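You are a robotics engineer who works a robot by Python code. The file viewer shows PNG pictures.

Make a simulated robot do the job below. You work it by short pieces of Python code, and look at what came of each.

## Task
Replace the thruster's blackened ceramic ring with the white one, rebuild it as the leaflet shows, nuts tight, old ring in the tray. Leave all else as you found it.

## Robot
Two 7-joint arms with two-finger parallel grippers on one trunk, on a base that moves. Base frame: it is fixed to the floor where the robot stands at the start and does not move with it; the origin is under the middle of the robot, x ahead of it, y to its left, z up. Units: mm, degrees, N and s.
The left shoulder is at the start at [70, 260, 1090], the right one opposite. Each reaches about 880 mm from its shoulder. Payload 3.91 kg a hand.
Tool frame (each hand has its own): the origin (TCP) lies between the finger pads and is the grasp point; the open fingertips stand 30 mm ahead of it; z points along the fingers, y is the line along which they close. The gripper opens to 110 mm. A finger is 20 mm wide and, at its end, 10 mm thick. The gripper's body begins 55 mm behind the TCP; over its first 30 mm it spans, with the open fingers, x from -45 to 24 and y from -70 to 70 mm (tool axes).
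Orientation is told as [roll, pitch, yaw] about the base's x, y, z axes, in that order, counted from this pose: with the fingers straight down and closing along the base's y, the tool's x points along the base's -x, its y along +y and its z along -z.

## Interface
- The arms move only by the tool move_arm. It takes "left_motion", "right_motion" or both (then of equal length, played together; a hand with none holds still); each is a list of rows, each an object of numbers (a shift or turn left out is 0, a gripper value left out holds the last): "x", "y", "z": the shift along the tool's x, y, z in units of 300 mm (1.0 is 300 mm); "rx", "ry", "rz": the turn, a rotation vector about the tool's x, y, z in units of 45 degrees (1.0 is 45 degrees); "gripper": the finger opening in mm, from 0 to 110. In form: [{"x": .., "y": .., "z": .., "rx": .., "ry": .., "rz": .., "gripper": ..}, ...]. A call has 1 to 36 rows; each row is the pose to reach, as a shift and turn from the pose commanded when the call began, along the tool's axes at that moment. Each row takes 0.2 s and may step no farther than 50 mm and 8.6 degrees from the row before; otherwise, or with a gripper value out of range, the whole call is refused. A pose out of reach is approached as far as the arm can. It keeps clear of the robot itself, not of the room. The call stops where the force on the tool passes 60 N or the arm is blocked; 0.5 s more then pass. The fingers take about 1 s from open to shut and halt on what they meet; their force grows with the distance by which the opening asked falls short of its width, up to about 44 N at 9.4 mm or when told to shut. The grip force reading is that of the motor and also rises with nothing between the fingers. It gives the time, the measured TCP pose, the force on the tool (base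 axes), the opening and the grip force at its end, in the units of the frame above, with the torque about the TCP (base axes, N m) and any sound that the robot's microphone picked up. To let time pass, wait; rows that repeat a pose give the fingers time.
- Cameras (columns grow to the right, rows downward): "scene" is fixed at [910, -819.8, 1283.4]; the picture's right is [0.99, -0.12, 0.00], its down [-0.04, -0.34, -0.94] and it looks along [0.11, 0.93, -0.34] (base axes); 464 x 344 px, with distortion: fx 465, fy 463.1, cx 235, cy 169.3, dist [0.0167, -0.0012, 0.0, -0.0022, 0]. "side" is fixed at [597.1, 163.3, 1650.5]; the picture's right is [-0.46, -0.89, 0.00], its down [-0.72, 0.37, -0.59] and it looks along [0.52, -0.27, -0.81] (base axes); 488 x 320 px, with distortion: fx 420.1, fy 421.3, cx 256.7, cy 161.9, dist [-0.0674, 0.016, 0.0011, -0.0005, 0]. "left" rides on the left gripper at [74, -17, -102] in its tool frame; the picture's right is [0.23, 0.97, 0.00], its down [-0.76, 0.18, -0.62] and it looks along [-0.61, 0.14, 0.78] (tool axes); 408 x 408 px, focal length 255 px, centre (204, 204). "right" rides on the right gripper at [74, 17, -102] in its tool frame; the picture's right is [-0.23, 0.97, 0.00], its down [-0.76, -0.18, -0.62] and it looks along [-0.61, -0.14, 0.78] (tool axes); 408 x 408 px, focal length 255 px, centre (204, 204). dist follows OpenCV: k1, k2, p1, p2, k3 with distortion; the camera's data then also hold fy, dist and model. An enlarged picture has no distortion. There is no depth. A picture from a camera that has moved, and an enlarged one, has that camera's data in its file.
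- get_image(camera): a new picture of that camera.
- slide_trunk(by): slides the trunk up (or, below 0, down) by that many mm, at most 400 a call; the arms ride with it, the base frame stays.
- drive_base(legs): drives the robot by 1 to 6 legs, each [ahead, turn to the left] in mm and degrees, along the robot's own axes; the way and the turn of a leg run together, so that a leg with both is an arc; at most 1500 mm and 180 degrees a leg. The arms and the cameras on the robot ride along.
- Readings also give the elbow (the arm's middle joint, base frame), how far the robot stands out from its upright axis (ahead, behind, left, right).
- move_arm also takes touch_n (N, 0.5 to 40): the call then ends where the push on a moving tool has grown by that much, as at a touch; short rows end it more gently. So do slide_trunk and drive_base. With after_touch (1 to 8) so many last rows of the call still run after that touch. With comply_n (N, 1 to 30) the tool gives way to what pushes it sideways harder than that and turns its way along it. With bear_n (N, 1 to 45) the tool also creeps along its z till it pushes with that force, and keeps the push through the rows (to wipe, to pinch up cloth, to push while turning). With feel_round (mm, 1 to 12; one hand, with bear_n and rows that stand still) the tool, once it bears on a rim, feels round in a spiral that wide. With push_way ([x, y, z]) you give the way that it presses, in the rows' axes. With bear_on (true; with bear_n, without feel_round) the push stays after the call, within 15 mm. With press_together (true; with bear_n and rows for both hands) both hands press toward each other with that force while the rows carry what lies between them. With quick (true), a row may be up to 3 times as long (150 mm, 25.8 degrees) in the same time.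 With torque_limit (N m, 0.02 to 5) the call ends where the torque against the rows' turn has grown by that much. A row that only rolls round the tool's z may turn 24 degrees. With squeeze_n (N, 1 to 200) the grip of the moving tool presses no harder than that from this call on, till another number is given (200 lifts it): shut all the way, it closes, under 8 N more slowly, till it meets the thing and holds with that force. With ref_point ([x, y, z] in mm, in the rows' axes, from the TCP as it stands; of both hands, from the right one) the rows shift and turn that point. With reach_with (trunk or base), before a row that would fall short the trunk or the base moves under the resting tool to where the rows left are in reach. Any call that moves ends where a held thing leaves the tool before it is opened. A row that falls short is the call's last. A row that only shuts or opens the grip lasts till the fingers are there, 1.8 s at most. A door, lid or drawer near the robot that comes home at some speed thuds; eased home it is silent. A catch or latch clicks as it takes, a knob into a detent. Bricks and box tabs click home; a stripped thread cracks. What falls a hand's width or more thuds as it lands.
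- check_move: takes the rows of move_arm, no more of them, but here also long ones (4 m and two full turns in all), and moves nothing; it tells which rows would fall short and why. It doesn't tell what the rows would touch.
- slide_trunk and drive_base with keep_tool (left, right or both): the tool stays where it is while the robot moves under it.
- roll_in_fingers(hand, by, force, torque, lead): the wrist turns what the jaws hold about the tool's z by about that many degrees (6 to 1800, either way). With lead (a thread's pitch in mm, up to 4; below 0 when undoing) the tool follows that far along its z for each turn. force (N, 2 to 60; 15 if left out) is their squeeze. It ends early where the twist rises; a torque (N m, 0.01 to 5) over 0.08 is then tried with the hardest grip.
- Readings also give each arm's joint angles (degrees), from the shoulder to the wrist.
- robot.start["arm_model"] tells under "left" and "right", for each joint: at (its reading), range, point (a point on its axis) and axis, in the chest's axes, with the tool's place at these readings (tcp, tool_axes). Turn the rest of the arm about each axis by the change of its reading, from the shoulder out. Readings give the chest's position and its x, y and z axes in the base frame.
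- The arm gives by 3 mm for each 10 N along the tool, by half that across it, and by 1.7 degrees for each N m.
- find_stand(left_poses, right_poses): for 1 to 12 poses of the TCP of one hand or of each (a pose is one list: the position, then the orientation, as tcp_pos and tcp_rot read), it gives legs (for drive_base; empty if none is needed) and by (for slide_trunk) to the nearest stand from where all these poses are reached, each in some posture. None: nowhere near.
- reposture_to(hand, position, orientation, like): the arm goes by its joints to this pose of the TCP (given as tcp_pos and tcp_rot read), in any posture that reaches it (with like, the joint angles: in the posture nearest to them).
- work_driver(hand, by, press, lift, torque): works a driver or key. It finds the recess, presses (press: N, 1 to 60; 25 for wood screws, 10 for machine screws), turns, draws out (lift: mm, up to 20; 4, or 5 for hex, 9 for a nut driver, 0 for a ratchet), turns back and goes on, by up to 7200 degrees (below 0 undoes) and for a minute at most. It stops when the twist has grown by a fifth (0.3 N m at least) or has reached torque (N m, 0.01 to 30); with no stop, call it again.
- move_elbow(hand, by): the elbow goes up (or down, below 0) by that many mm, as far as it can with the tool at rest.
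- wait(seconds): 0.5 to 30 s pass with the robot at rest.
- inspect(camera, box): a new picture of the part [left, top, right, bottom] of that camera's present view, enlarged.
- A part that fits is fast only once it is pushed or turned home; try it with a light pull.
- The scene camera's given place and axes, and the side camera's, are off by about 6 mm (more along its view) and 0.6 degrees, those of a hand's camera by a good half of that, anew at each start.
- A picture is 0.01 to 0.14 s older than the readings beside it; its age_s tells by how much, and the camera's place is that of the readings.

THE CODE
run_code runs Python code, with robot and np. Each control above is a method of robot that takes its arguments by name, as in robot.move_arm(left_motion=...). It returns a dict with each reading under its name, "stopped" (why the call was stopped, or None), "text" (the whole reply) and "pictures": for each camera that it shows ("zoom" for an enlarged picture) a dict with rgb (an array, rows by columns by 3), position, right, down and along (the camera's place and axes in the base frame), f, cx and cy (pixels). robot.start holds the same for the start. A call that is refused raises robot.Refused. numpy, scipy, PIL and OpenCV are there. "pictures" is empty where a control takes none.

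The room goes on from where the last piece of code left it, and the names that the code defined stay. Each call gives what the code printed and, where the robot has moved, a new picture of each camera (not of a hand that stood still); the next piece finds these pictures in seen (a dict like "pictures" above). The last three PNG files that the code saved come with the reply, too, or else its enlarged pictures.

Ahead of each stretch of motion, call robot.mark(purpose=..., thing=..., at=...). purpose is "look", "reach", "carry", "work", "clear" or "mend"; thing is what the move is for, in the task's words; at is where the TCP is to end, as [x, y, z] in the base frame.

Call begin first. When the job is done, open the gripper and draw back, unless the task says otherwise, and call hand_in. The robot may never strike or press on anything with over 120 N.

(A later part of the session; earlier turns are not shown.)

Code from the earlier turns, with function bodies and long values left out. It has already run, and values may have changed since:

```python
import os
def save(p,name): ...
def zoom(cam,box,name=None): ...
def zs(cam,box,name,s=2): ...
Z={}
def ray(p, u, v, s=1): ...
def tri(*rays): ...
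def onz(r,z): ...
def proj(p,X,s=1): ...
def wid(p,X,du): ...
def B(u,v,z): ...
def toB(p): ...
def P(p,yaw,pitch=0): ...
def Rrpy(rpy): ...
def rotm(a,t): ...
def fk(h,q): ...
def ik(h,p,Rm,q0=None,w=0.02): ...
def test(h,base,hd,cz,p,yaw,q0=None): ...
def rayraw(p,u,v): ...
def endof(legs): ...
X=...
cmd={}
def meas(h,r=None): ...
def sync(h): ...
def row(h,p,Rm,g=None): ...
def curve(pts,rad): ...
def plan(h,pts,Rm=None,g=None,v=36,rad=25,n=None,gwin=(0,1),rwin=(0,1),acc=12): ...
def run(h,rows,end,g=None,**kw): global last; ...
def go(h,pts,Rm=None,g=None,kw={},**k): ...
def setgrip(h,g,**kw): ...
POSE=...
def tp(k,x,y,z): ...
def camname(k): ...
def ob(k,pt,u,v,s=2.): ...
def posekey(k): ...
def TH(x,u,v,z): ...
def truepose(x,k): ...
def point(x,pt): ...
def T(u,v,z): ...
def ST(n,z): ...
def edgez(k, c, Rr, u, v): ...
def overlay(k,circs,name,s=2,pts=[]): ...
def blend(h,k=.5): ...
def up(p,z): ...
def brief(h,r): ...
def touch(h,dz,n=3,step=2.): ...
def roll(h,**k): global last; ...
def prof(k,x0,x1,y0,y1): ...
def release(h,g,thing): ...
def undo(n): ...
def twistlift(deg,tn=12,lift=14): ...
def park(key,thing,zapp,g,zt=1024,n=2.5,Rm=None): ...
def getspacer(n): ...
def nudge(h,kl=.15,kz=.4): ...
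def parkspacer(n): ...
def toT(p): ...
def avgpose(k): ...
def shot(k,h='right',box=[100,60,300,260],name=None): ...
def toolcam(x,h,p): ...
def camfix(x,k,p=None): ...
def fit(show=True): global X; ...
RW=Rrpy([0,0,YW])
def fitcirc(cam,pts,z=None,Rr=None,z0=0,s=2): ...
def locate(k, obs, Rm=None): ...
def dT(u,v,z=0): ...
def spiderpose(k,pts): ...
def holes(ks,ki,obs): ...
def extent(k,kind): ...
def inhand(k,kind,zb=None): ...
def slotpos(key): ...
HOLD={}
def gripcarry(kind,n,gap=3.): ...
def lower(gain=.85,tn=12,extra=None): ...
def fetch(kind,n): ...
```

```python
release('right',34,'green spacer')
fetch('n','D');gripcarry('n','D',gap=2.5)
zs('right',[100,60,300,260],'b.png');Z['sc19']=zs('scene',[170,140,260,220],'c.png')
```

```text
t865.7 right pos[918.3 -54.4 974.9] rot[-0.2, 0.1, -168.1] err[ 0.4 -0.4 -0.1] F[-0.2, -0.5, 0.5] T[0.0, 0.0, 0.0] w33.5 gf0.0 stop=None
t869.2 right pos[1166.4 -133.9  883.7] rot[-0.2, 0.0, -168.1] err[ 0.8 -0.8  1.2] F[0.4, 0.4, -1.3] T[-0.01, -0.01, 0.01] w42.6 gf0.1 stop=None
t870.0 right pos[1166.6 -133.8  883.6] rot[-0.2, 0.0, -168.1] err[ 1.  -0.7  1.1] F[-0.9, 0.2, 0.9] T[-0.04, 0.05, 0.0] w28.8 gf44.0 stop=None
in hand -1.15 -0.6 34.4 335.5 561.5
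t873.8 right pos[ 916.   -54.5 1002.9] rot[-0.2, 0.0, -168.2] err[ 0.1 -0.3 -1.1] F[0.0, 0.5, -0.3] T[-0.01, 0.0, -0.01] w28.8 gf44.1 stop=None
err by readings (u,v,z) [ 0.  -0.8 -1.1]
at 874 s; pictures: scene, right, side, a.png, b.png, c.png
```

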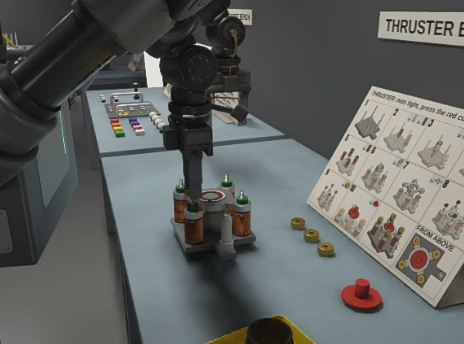

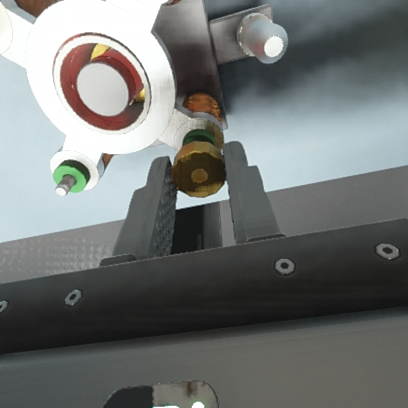

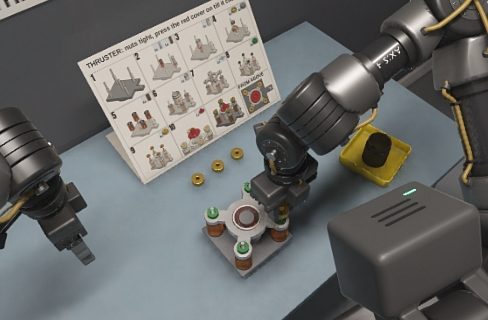

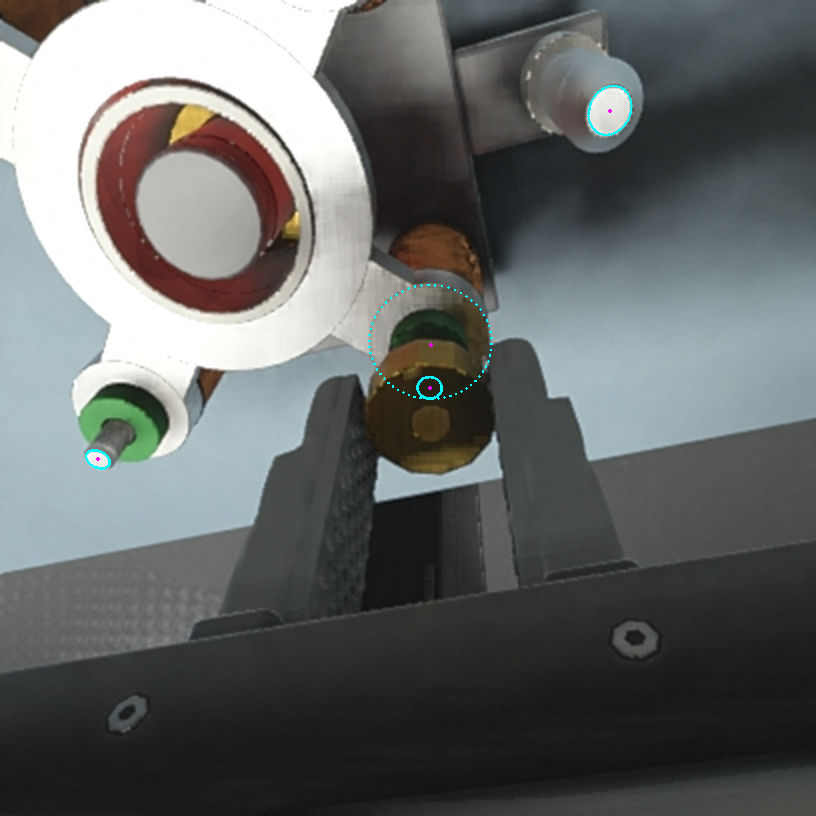

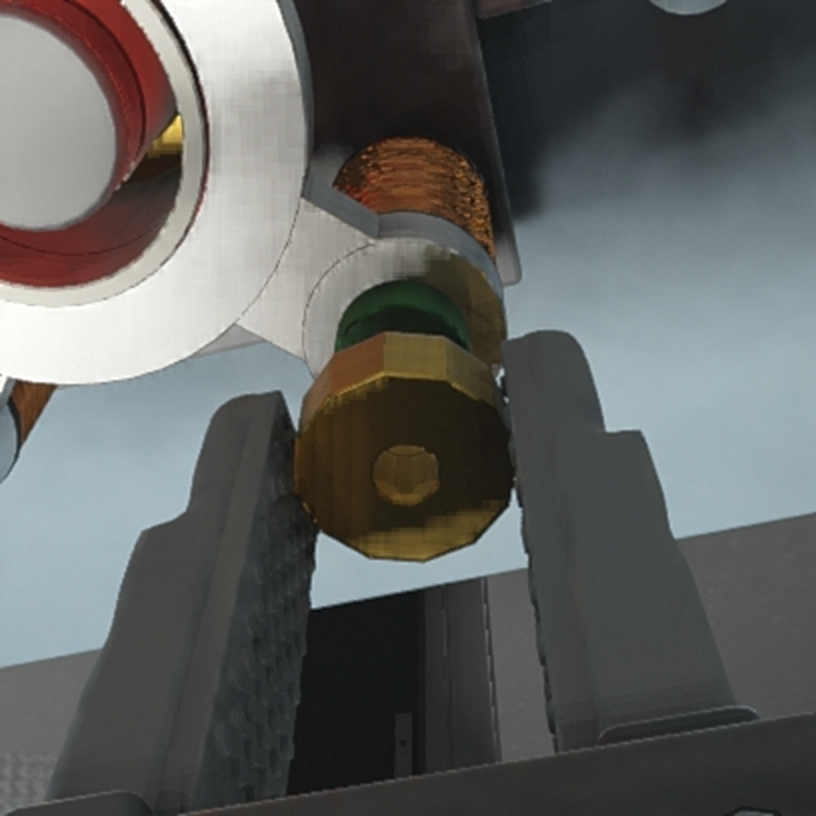

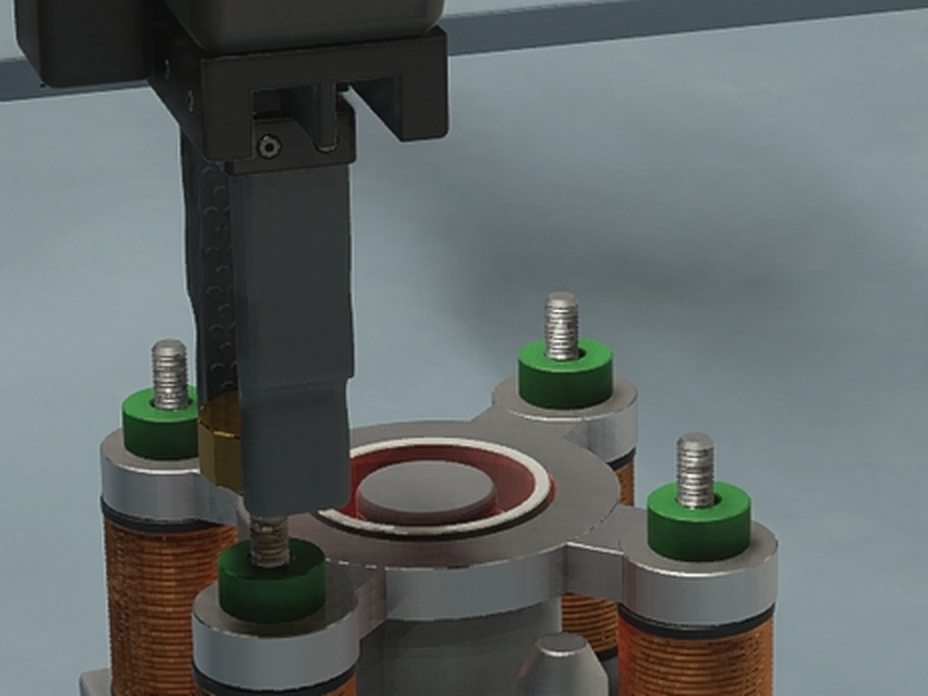

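```python
zb=lower(gain=1,tn=9,extra=dT(0.5,-0.4))
Z['sc20']=zs('scene',[170,140,260,220],'c.png')
```

```text
t876.1 right pos[915.9 -54.1 991.4] rot[-0.1, 0.0, -168.2] err[ 0.6 -0.2  1.9] F[0.3, -3.0, 6.4] T[-0.08, 0.03, -0.01] w28.8 gf43.4 stop=None
bottom of part at 956.9 offset [ -0.6  -0.9 -12.6]
at 876 s; pictures: scene, right, side, b.png, c.png
```

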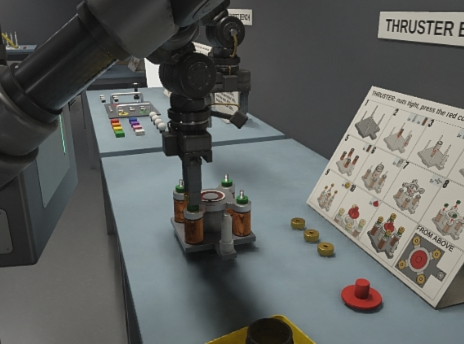

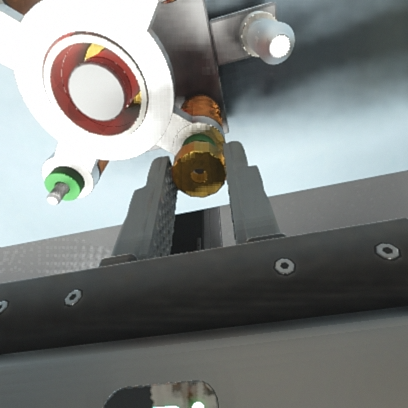

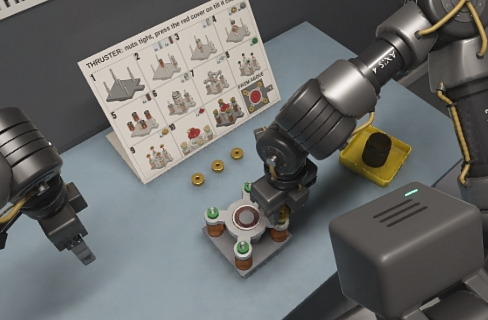

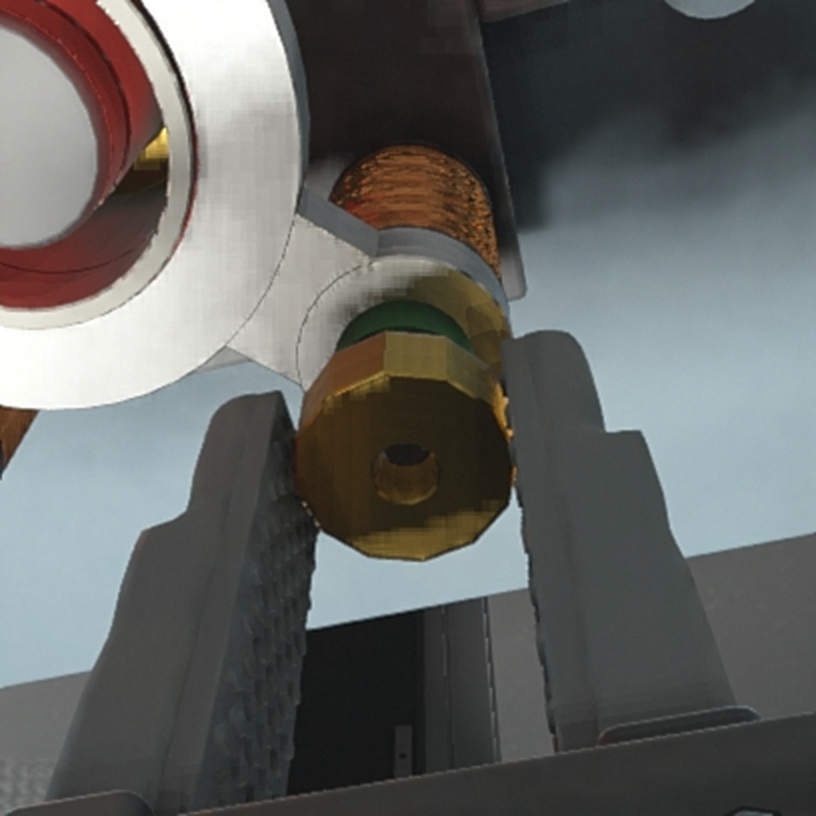

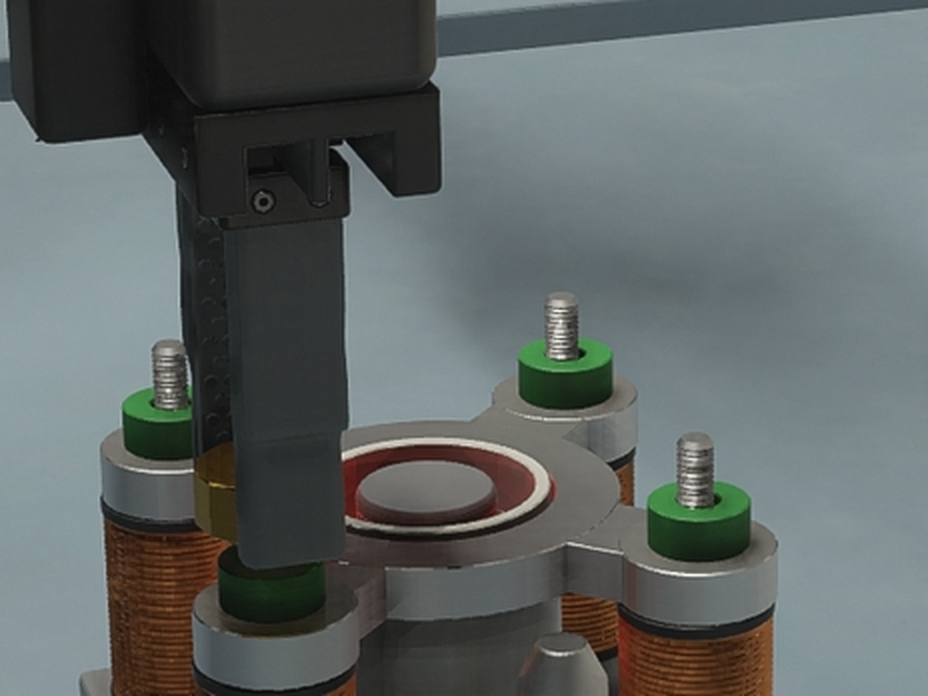

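```python
robot.mark(purpose='work',thing='nut',at=list(ST('D',987)))
r=roll('right',by=1800,force=20,lead=1.5,torque=0.6)
shot('rtD',name='b.png');Z['sc21']=zs('scene',[170,140,260,220],'c.png')
```

```text
t936.6 right pos[914.5 -53.8 988. ] rot[-0.7, 0.8, 62.0] err[-0.8  0.1 -1.5] F[0.4, 0.5, -0.5] T[0.03, 0.01, 0.0] w45.0 gf0.1 stop=None
    ['fingers rolled: 1030.0', 'strokes: 7']
   j [115.5, 11.3, -84.9, 125.9, -83.7, 26.2, 146.3]
at 937 s; pictures: scene, right, side, b.png, c.png
```

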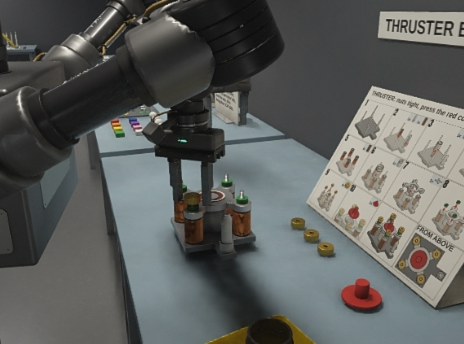

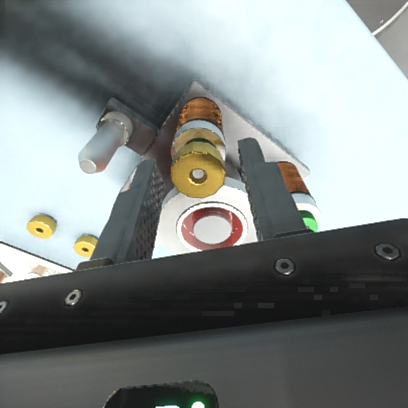

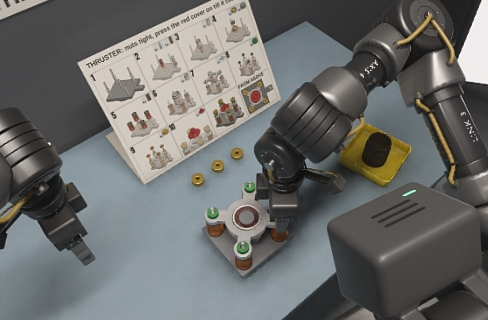

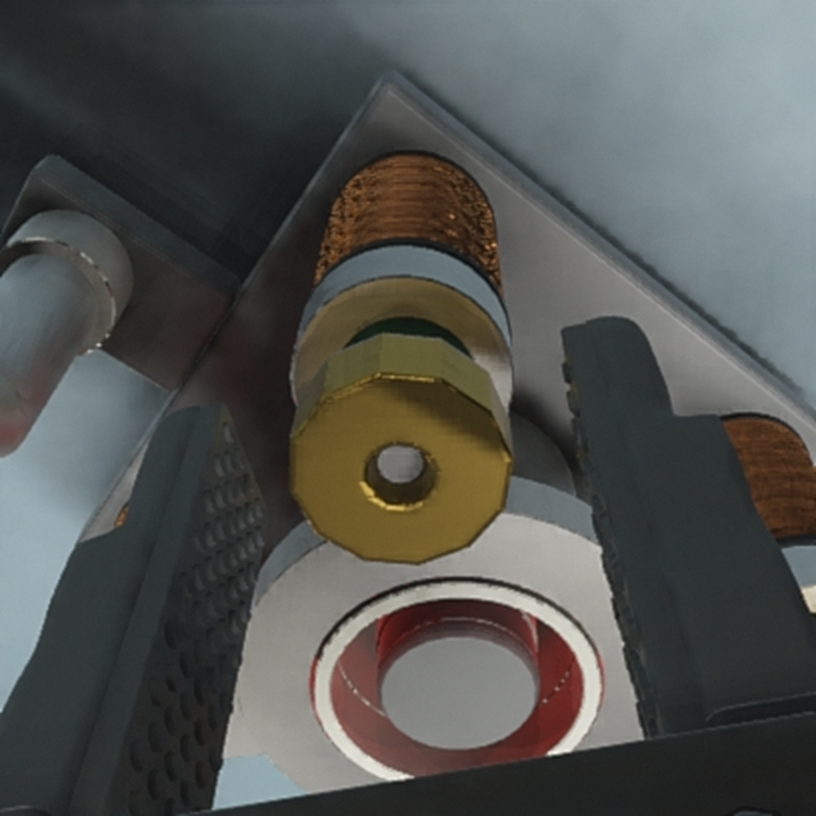

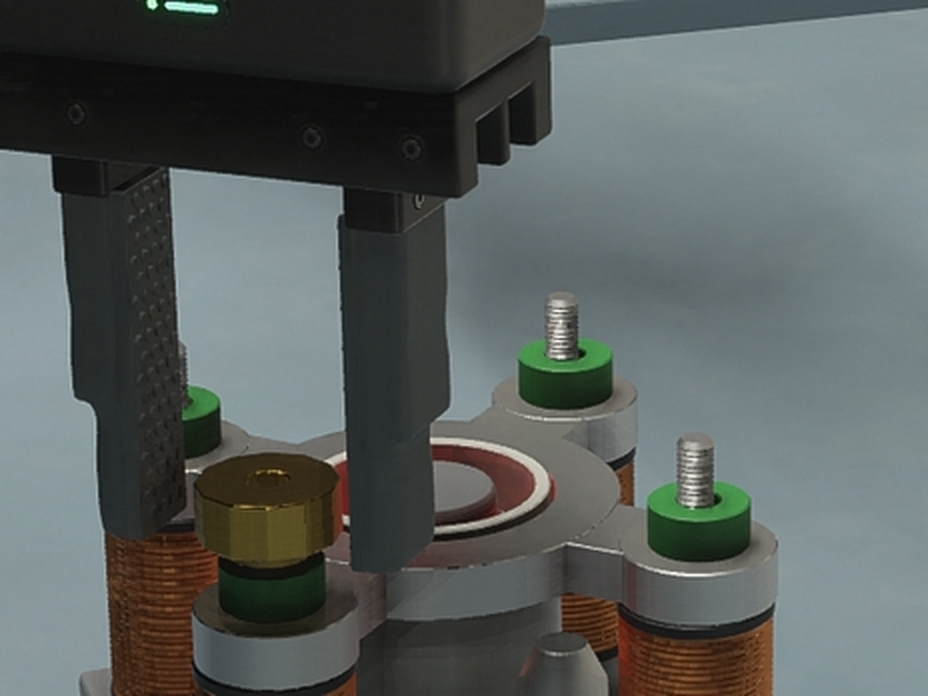

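```python
r=roll('right',by=900,force=20,lead=1.5,torque=0.6)
shot('rtD2',name='b.png');Z['sc22']=zs('scene',[170,140,260,220],'c.png')
```

```text
t984.4 right pos[914.4 -54.1 986.4] rot[0.0, 1.2, 115.1] err[-0.1 -0.3 -1.6] F[0.4, 0.0, -1.3] T[-0.02, -0.02, 0.01] w45.2 gf0.1 stop=it turns too hard, or the strokes slip, at about 0.51 N m
    ['fingers rolled: 448.0', 'strokes: 5', 'stopped: it turns too hard, or the strokes slip, at about 0.51 N m']
   j [114.8, 11.1, -84.3, 125.8, -84.8, 25.9, 93.1]
at 984 s; pictures: scene, right, side, b.png, c.png
```

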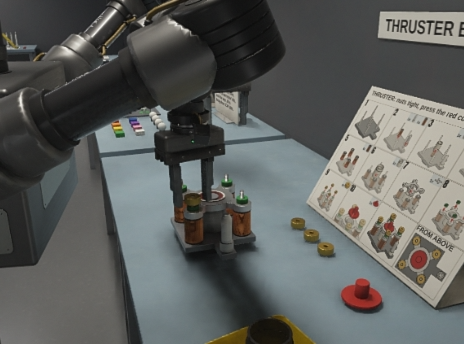

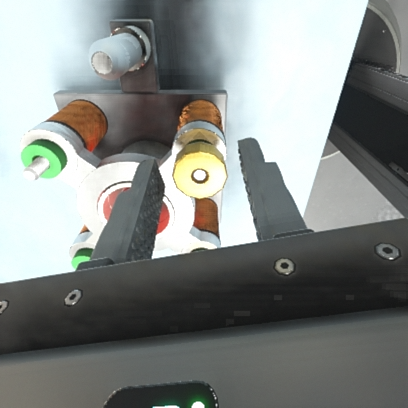

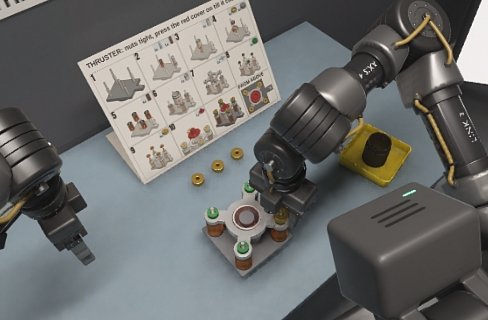

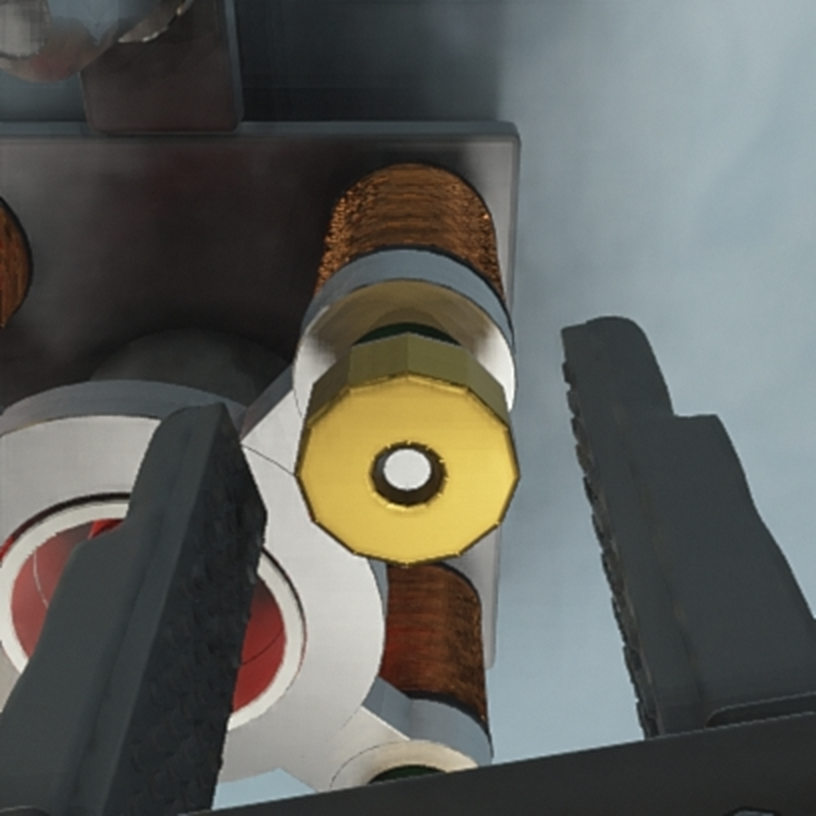

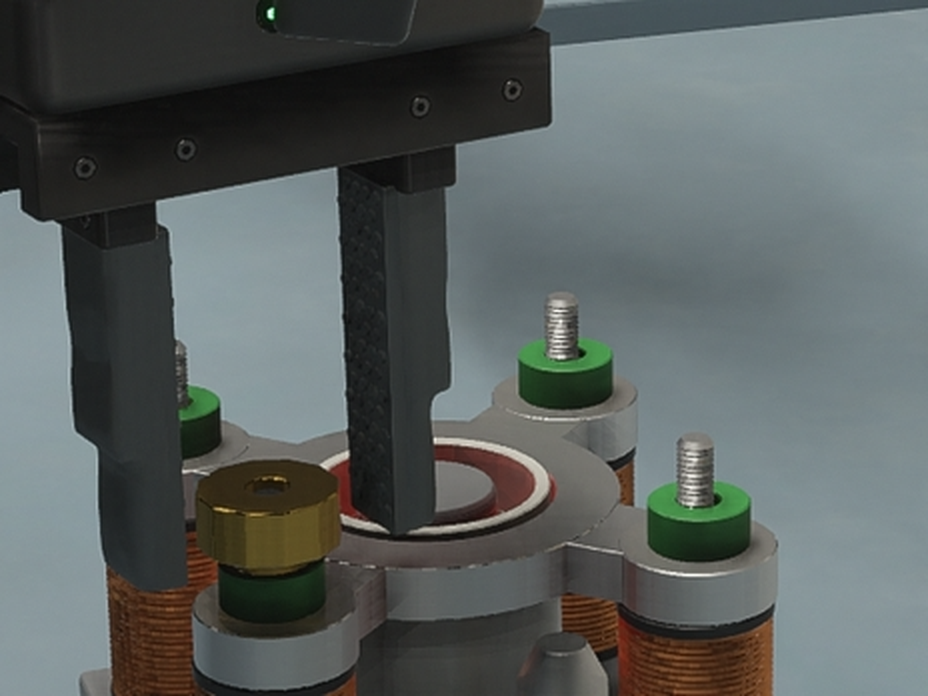

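```python
cmd['right']=(POSE['rtD2'][1],cmd['right'][1])
fetch('n','B');gripcarry('n','B',gap=2.5)
Z['sc23']=zs('scene',[170,140,260,220],'c.png')
```

```text
t988.0 right pos[1129.2   34.8  882.4] rot[0.1, -0.3, -167.8] err[-0.7  0.6 -0.1] F[0.3, -0.3, 0.1] T[0.01, 0.02, -0.03] w42.9 gf0.0 stop=None
t988.7 right pos[1129.6   34.2  882.6] rot[0.1, -0.3, -167.8] err[-0.3 -0.   0.1] F[-0.9, 0.5, -0.1] T[0.04, 0.02, 0.01] w28.5 gf44.2 stop=None
in hand 0.86 -0.6 33.5 323.5 553.5
t991.9 right pos[ 983.7   52.2 1003.9] rot[0.2, -0.1, -167.7] err[-0.9 -2.5  0.8] F[0.4, 1.4, -1.1] T[0.02, -0.01, 0.02] w28.5 gf44.3 stop=None
err by readings (u,v,z) [-1.1 -2.4  0.6]
at 992 s; pictures: scene, right, side, a.png, c.png
```

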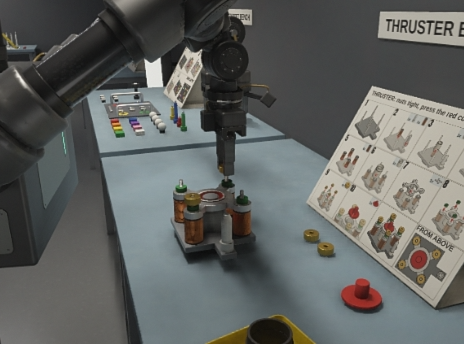

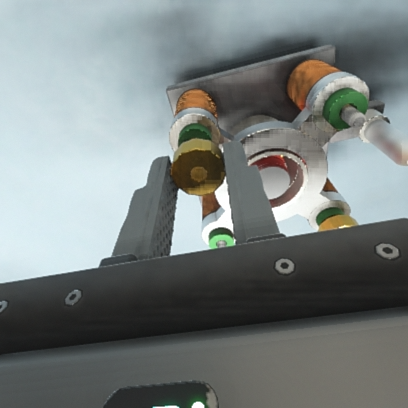

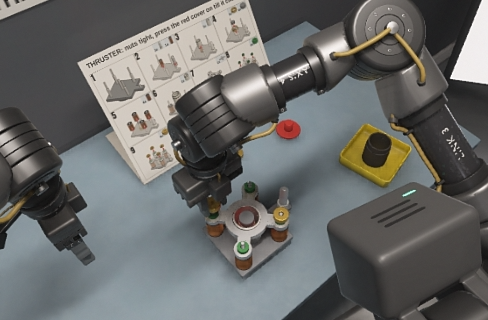

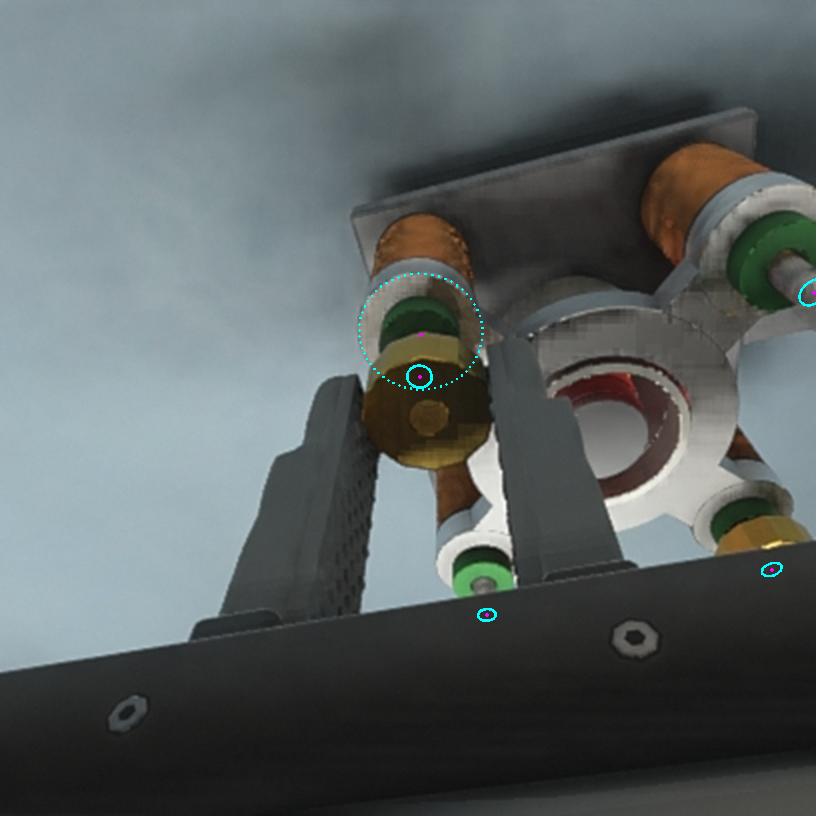

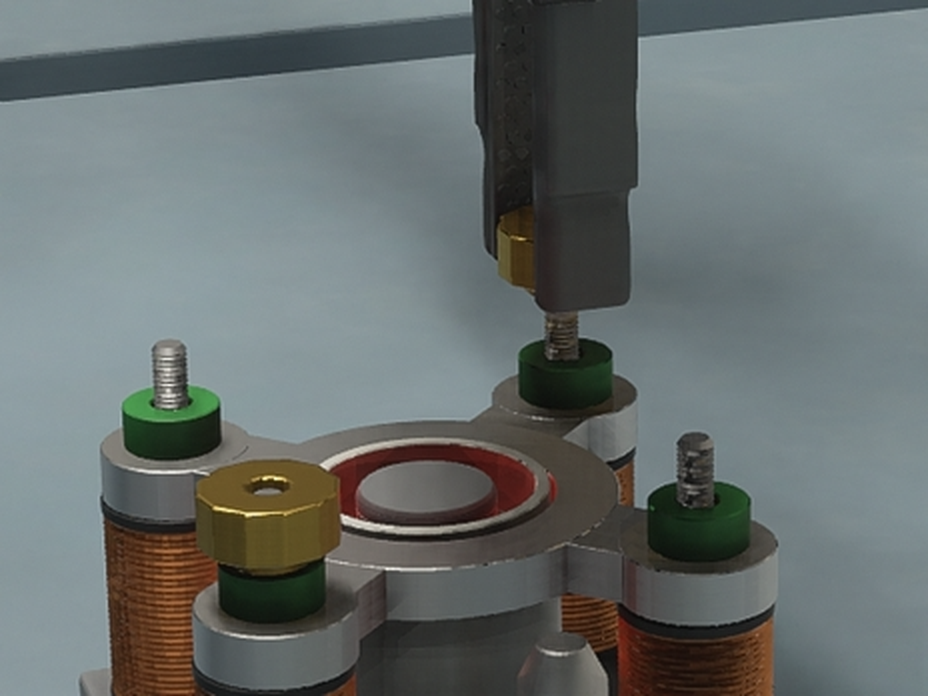

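```python
def creep(e,dz):
    c,Rc=cmd['right'];c2=c-np.array([e[0],e[1],dz])
    run('right',[row('right',(c+c2)/2,Rc),row('right',c2,Rc)],(c2,Rc))
    k='rj'+HOLD['kind']+HOLD['n'];shot(k,box=[20,0,360,300]);HOLD['err']=POSE[k][1]-HOLD['tg'];print('err',toT(POSE[k][1])-toT(HOLD['tg']))
    overlay(k,[(ST(m,X['zs']),3) for m in 'ABCD']+[(point(X,'cath'),4.5),(ST(HOLD['n'],943),17)],'a.png')
creep(dT(-0.3,-1.4),1.6)
e=HOLD['err']+dT(0.5,0)
assert np.linalg.norm(e[:2])<1.6
zb=lower(gain=.6,tn=9,extra=e)
Z['sc24']=zs('scene',[170,140,260,220],'c.png')
```

```text
t992.6 right pos[ 984.1   53.5 1002.6] rot[0.2, -0.2, -167.7] err[-0.5 -2.6  1.1] F[0.1, -0.2, -1.6] T[0.0, -0.02, -0.01] w28.5 gf44.2 stop=None
err [-0.8 -0.6 -1. ]
t995.3 right pos[983.7  54.3 991.4] rot[0.3, -0.4, -167.8] err[0. 0. 0.] F[-3.7, -1.6, -0.3] T[-0.04, 0.06, 0.01] w28.6 gf43.9 stop=stopped in row 10 (right hand): the force on the tool changed by as much as was asked; the commanded pose now lies on the row's line, as far along as the tool got
    ["stopped in row 10 (right hand): the force on the tool changed by as much as was asked; the commanded pose now lies on the row's line, as far along as the tool got"]
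bottom of part at 958.5 offset [ -1.3  -0.2 -11. ]
at 995 s; pictures: scene, right, side, a.png, b.png, c.png
```

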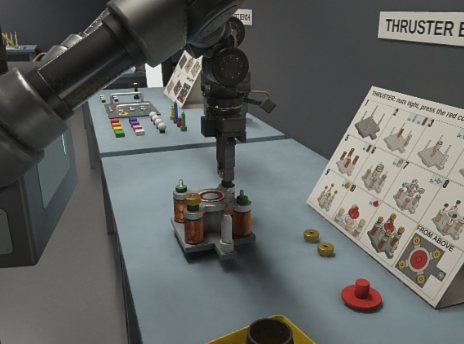

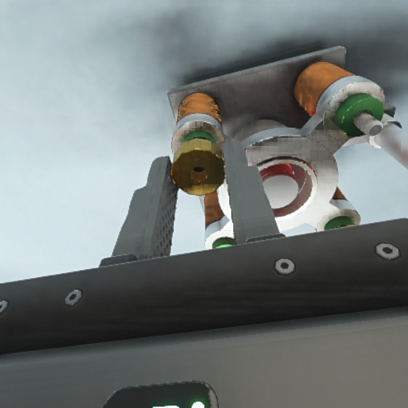

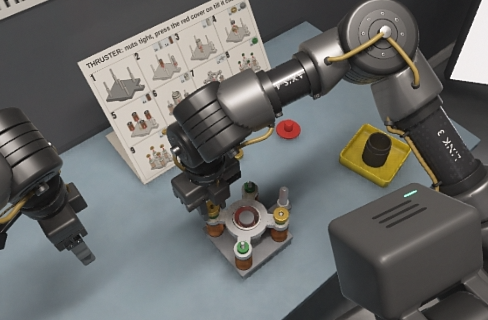

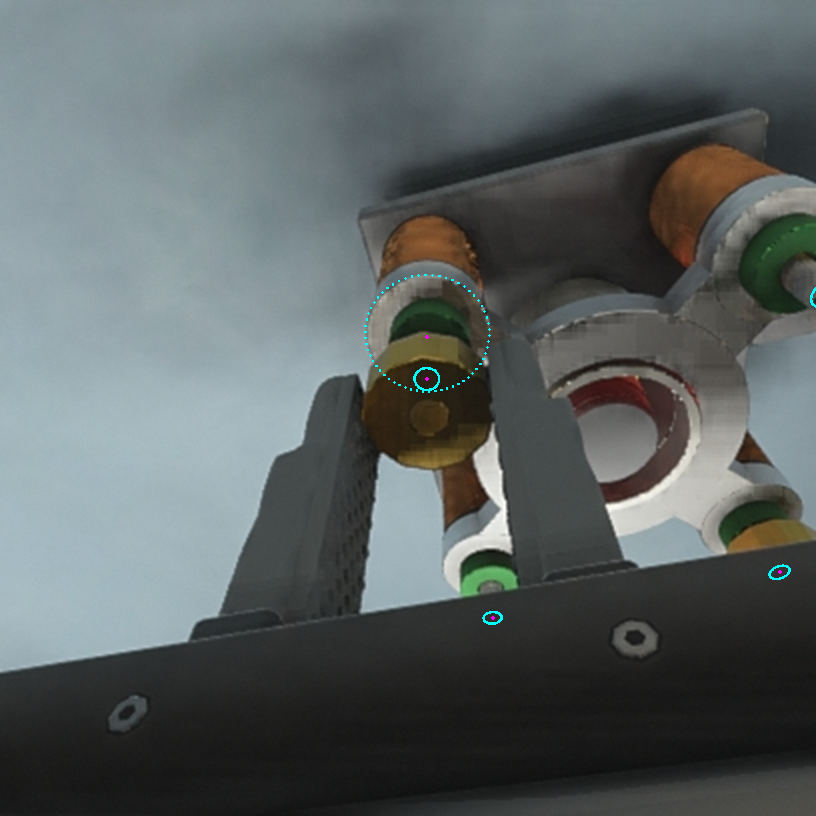

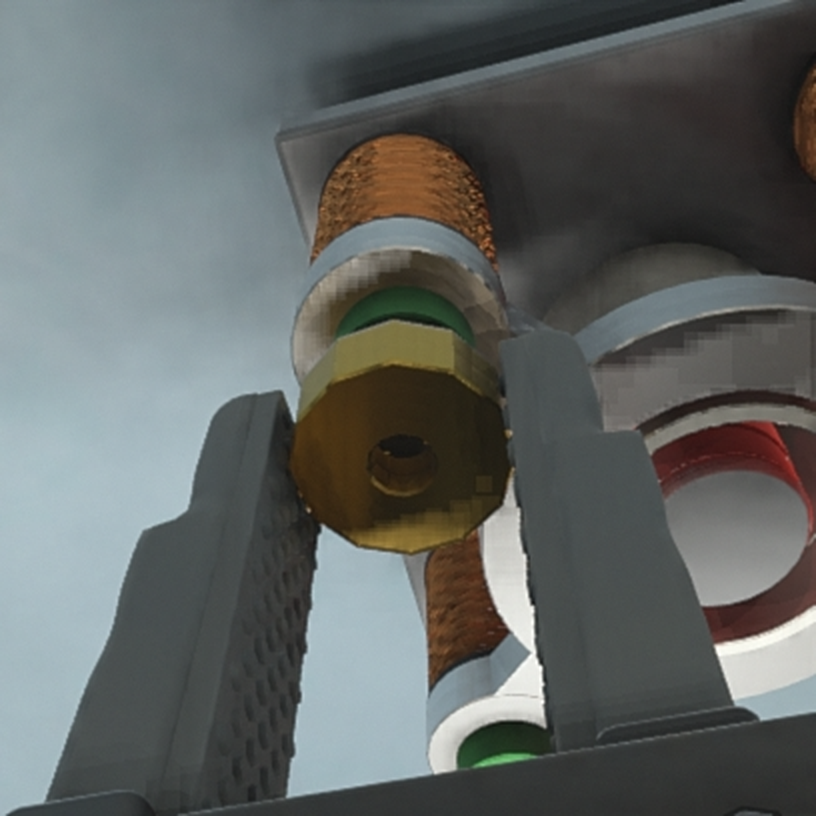

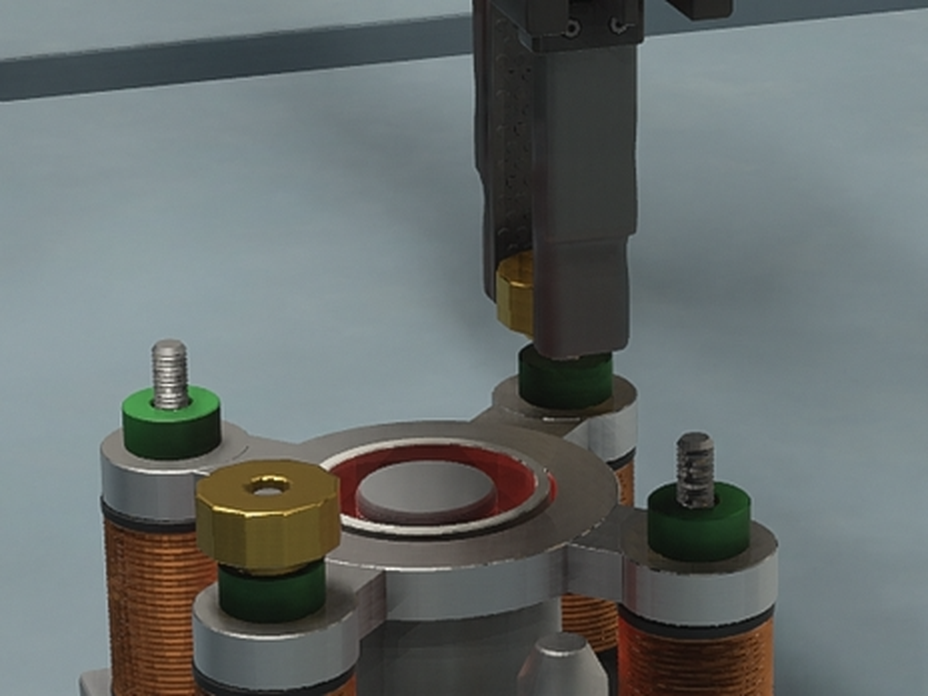

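```python
def tighten(n):
    robot.mark(purpose='work',thing='nut',at=list(ST(n,987)))
    tot=0
    for i in range(2):
        r=roll('right',by=1800 if i==0 else 900,force=20,lead=1.5,torque=0.6)
        if r['stopped']: break
    shot('rt'+n,name='b.png');Z['sct'+n]=zs('scene',[170,140,260,220],'c.png');cmd['right']=(POSE['rt'+n][1],cmd['right'][1])
tighten('B')
```

```text
t1054.3 right pos[985.4  54.4 986.8] rot[0.7, -0.6, 42.1] err[ 1.4 -1.  -5.2] F[0.1, -0.4, -0.6] T[-0.04, -0.03, -0.01] w44.6 gf0.0 stop=None
    ['fingers rolled: 1050.0', 'strokes: 7']
   j [114.5, -3.5, -90.8, 94.1, -84.8, 24.1, 148.0]
t1108.8 right pos[985.4  55.3 984.3] rot[-0.1, -0.1, -165.4] err[ 0.   0.9 -2.5] F[0.2, 0.4, 0.3] T[0.0, 0.03, 0.0] w44.7 gf0.1 stop=it turns too hard, or the strokes slip, at about 0.53 N m
    ['fingers rolled: 551.0', 'strokes: 6', 'stopped: it turns too hard, or the strokes slip, at about 0.53 N m']
   j [120.8, -4.4, -100.3, 95.5, -73.8, 29.4, -1.8]
at 1109 s; pictures: scene, right, side, b.png, c.png
```

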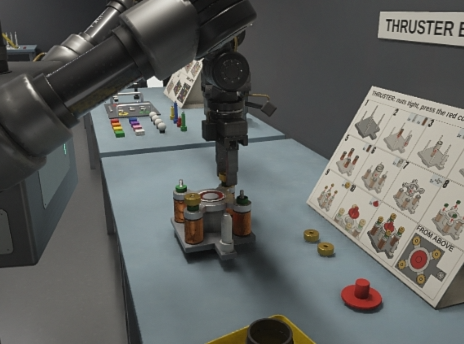

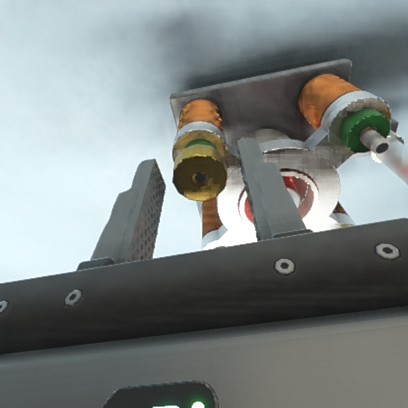

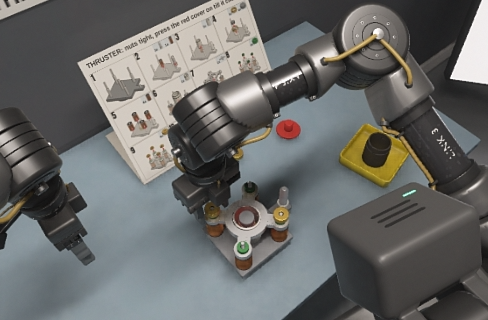

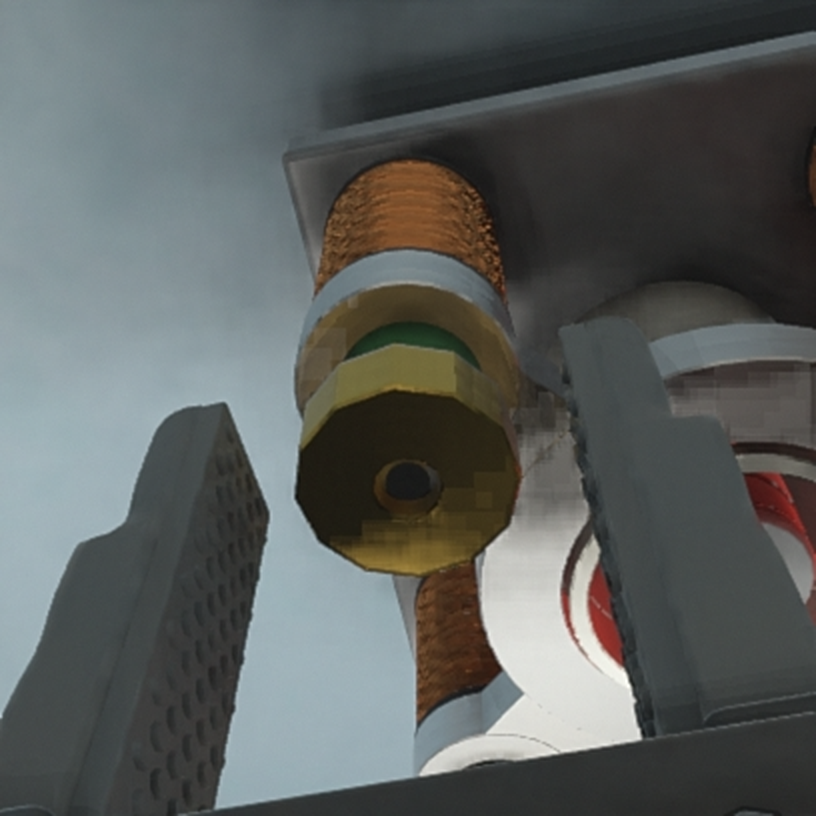

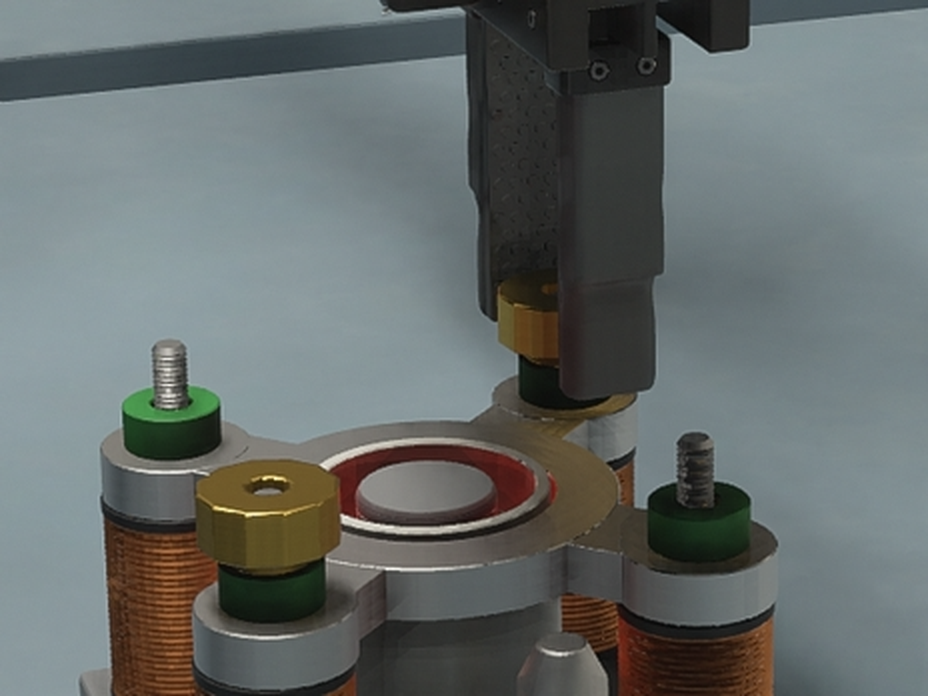

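```python
def startnut(n):
    fetch('n',n);gripcarry('n',n,gap=3.)
    e=HOLD['err']+dT(0.6,0)
    if np.linalg.norm(e[:2])>1.2:
        creep(e*0.6,1.2);e=HOLD['err']+dT(0.6,0)
    assert np.linalg.norm(e[:2])<1.6
    zb=lower(gain=.5,tn=9,extra=e)
    zs('scene',[170,140,260,220],'c.png');return zb
zb=startnut('A')
```

```text
t1112.1 right pos[1153.6  -76.2  884.1] rot[-0.4, 0.2, -167.8] err[-1.2  0.7  1.6] F[0.7, -0.3, 0.5] T[0.0, 0.02, 0.0] w42.8 gf0.0 stop=None
t1112.8 right pos[1153.8  -75.9  884.1] rot[-0.4, 0.2, -167.9] err[-1.   1.   1.6] F[-0.3, 0.1, -0.6] T[-0.01, 0.03, 0.01] w28.7 gf43.6 stop=None
in hand -0.11 -0.8 34.7 327.5 553.5
t1116.0 right pos[1003.7  -37.6 1004.9] rot[-0.4, 0.2, -167.8] err[-1.2 -2.5  0.1] F[0.0, 0.4, 0.1] T[-0.01, -0.01, 0.0] w28.7 gf44.0 stop=None
err by readings (u,v,z) [-2.3 -1.7 -0.2]
t1116.7 right pos[1004.6  -35.4 1005.6] rot[-0.4, 0.2, -167.9] err[-1.1 -1.5  2. ] F[0.4, -0.3, -1.3] T[0.03, 0.01, 0.02] w28.7 gf44.2 stop=None
err [-0.3 -0.1  0.3]
t1119.3 right pos[1004.3  -34.7  992.6] rot[-0.3, 0.1, -167.8] err[0. 0. 0.] F[-2.7, -0.8, 0.4] T[-0.05, 0.07, -0.01] w28.7 gf44.1 stop=stopped in row 10 (right hand): the force on the tool changed by as much as was asked; the commanded pose now lies on the row's line, as far along as the tool got
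    ["stopped in row 10 (right hand): the force on the tool changed by as much as was asked; the commanded pose now lies on the row's line, as far along as the tool got"]
bottom of part at 957.6 offset [ -0.9  -0.2 -12.4]
at 1119 s; pictures: scene, right, side, a.png, b.png, c.png
```

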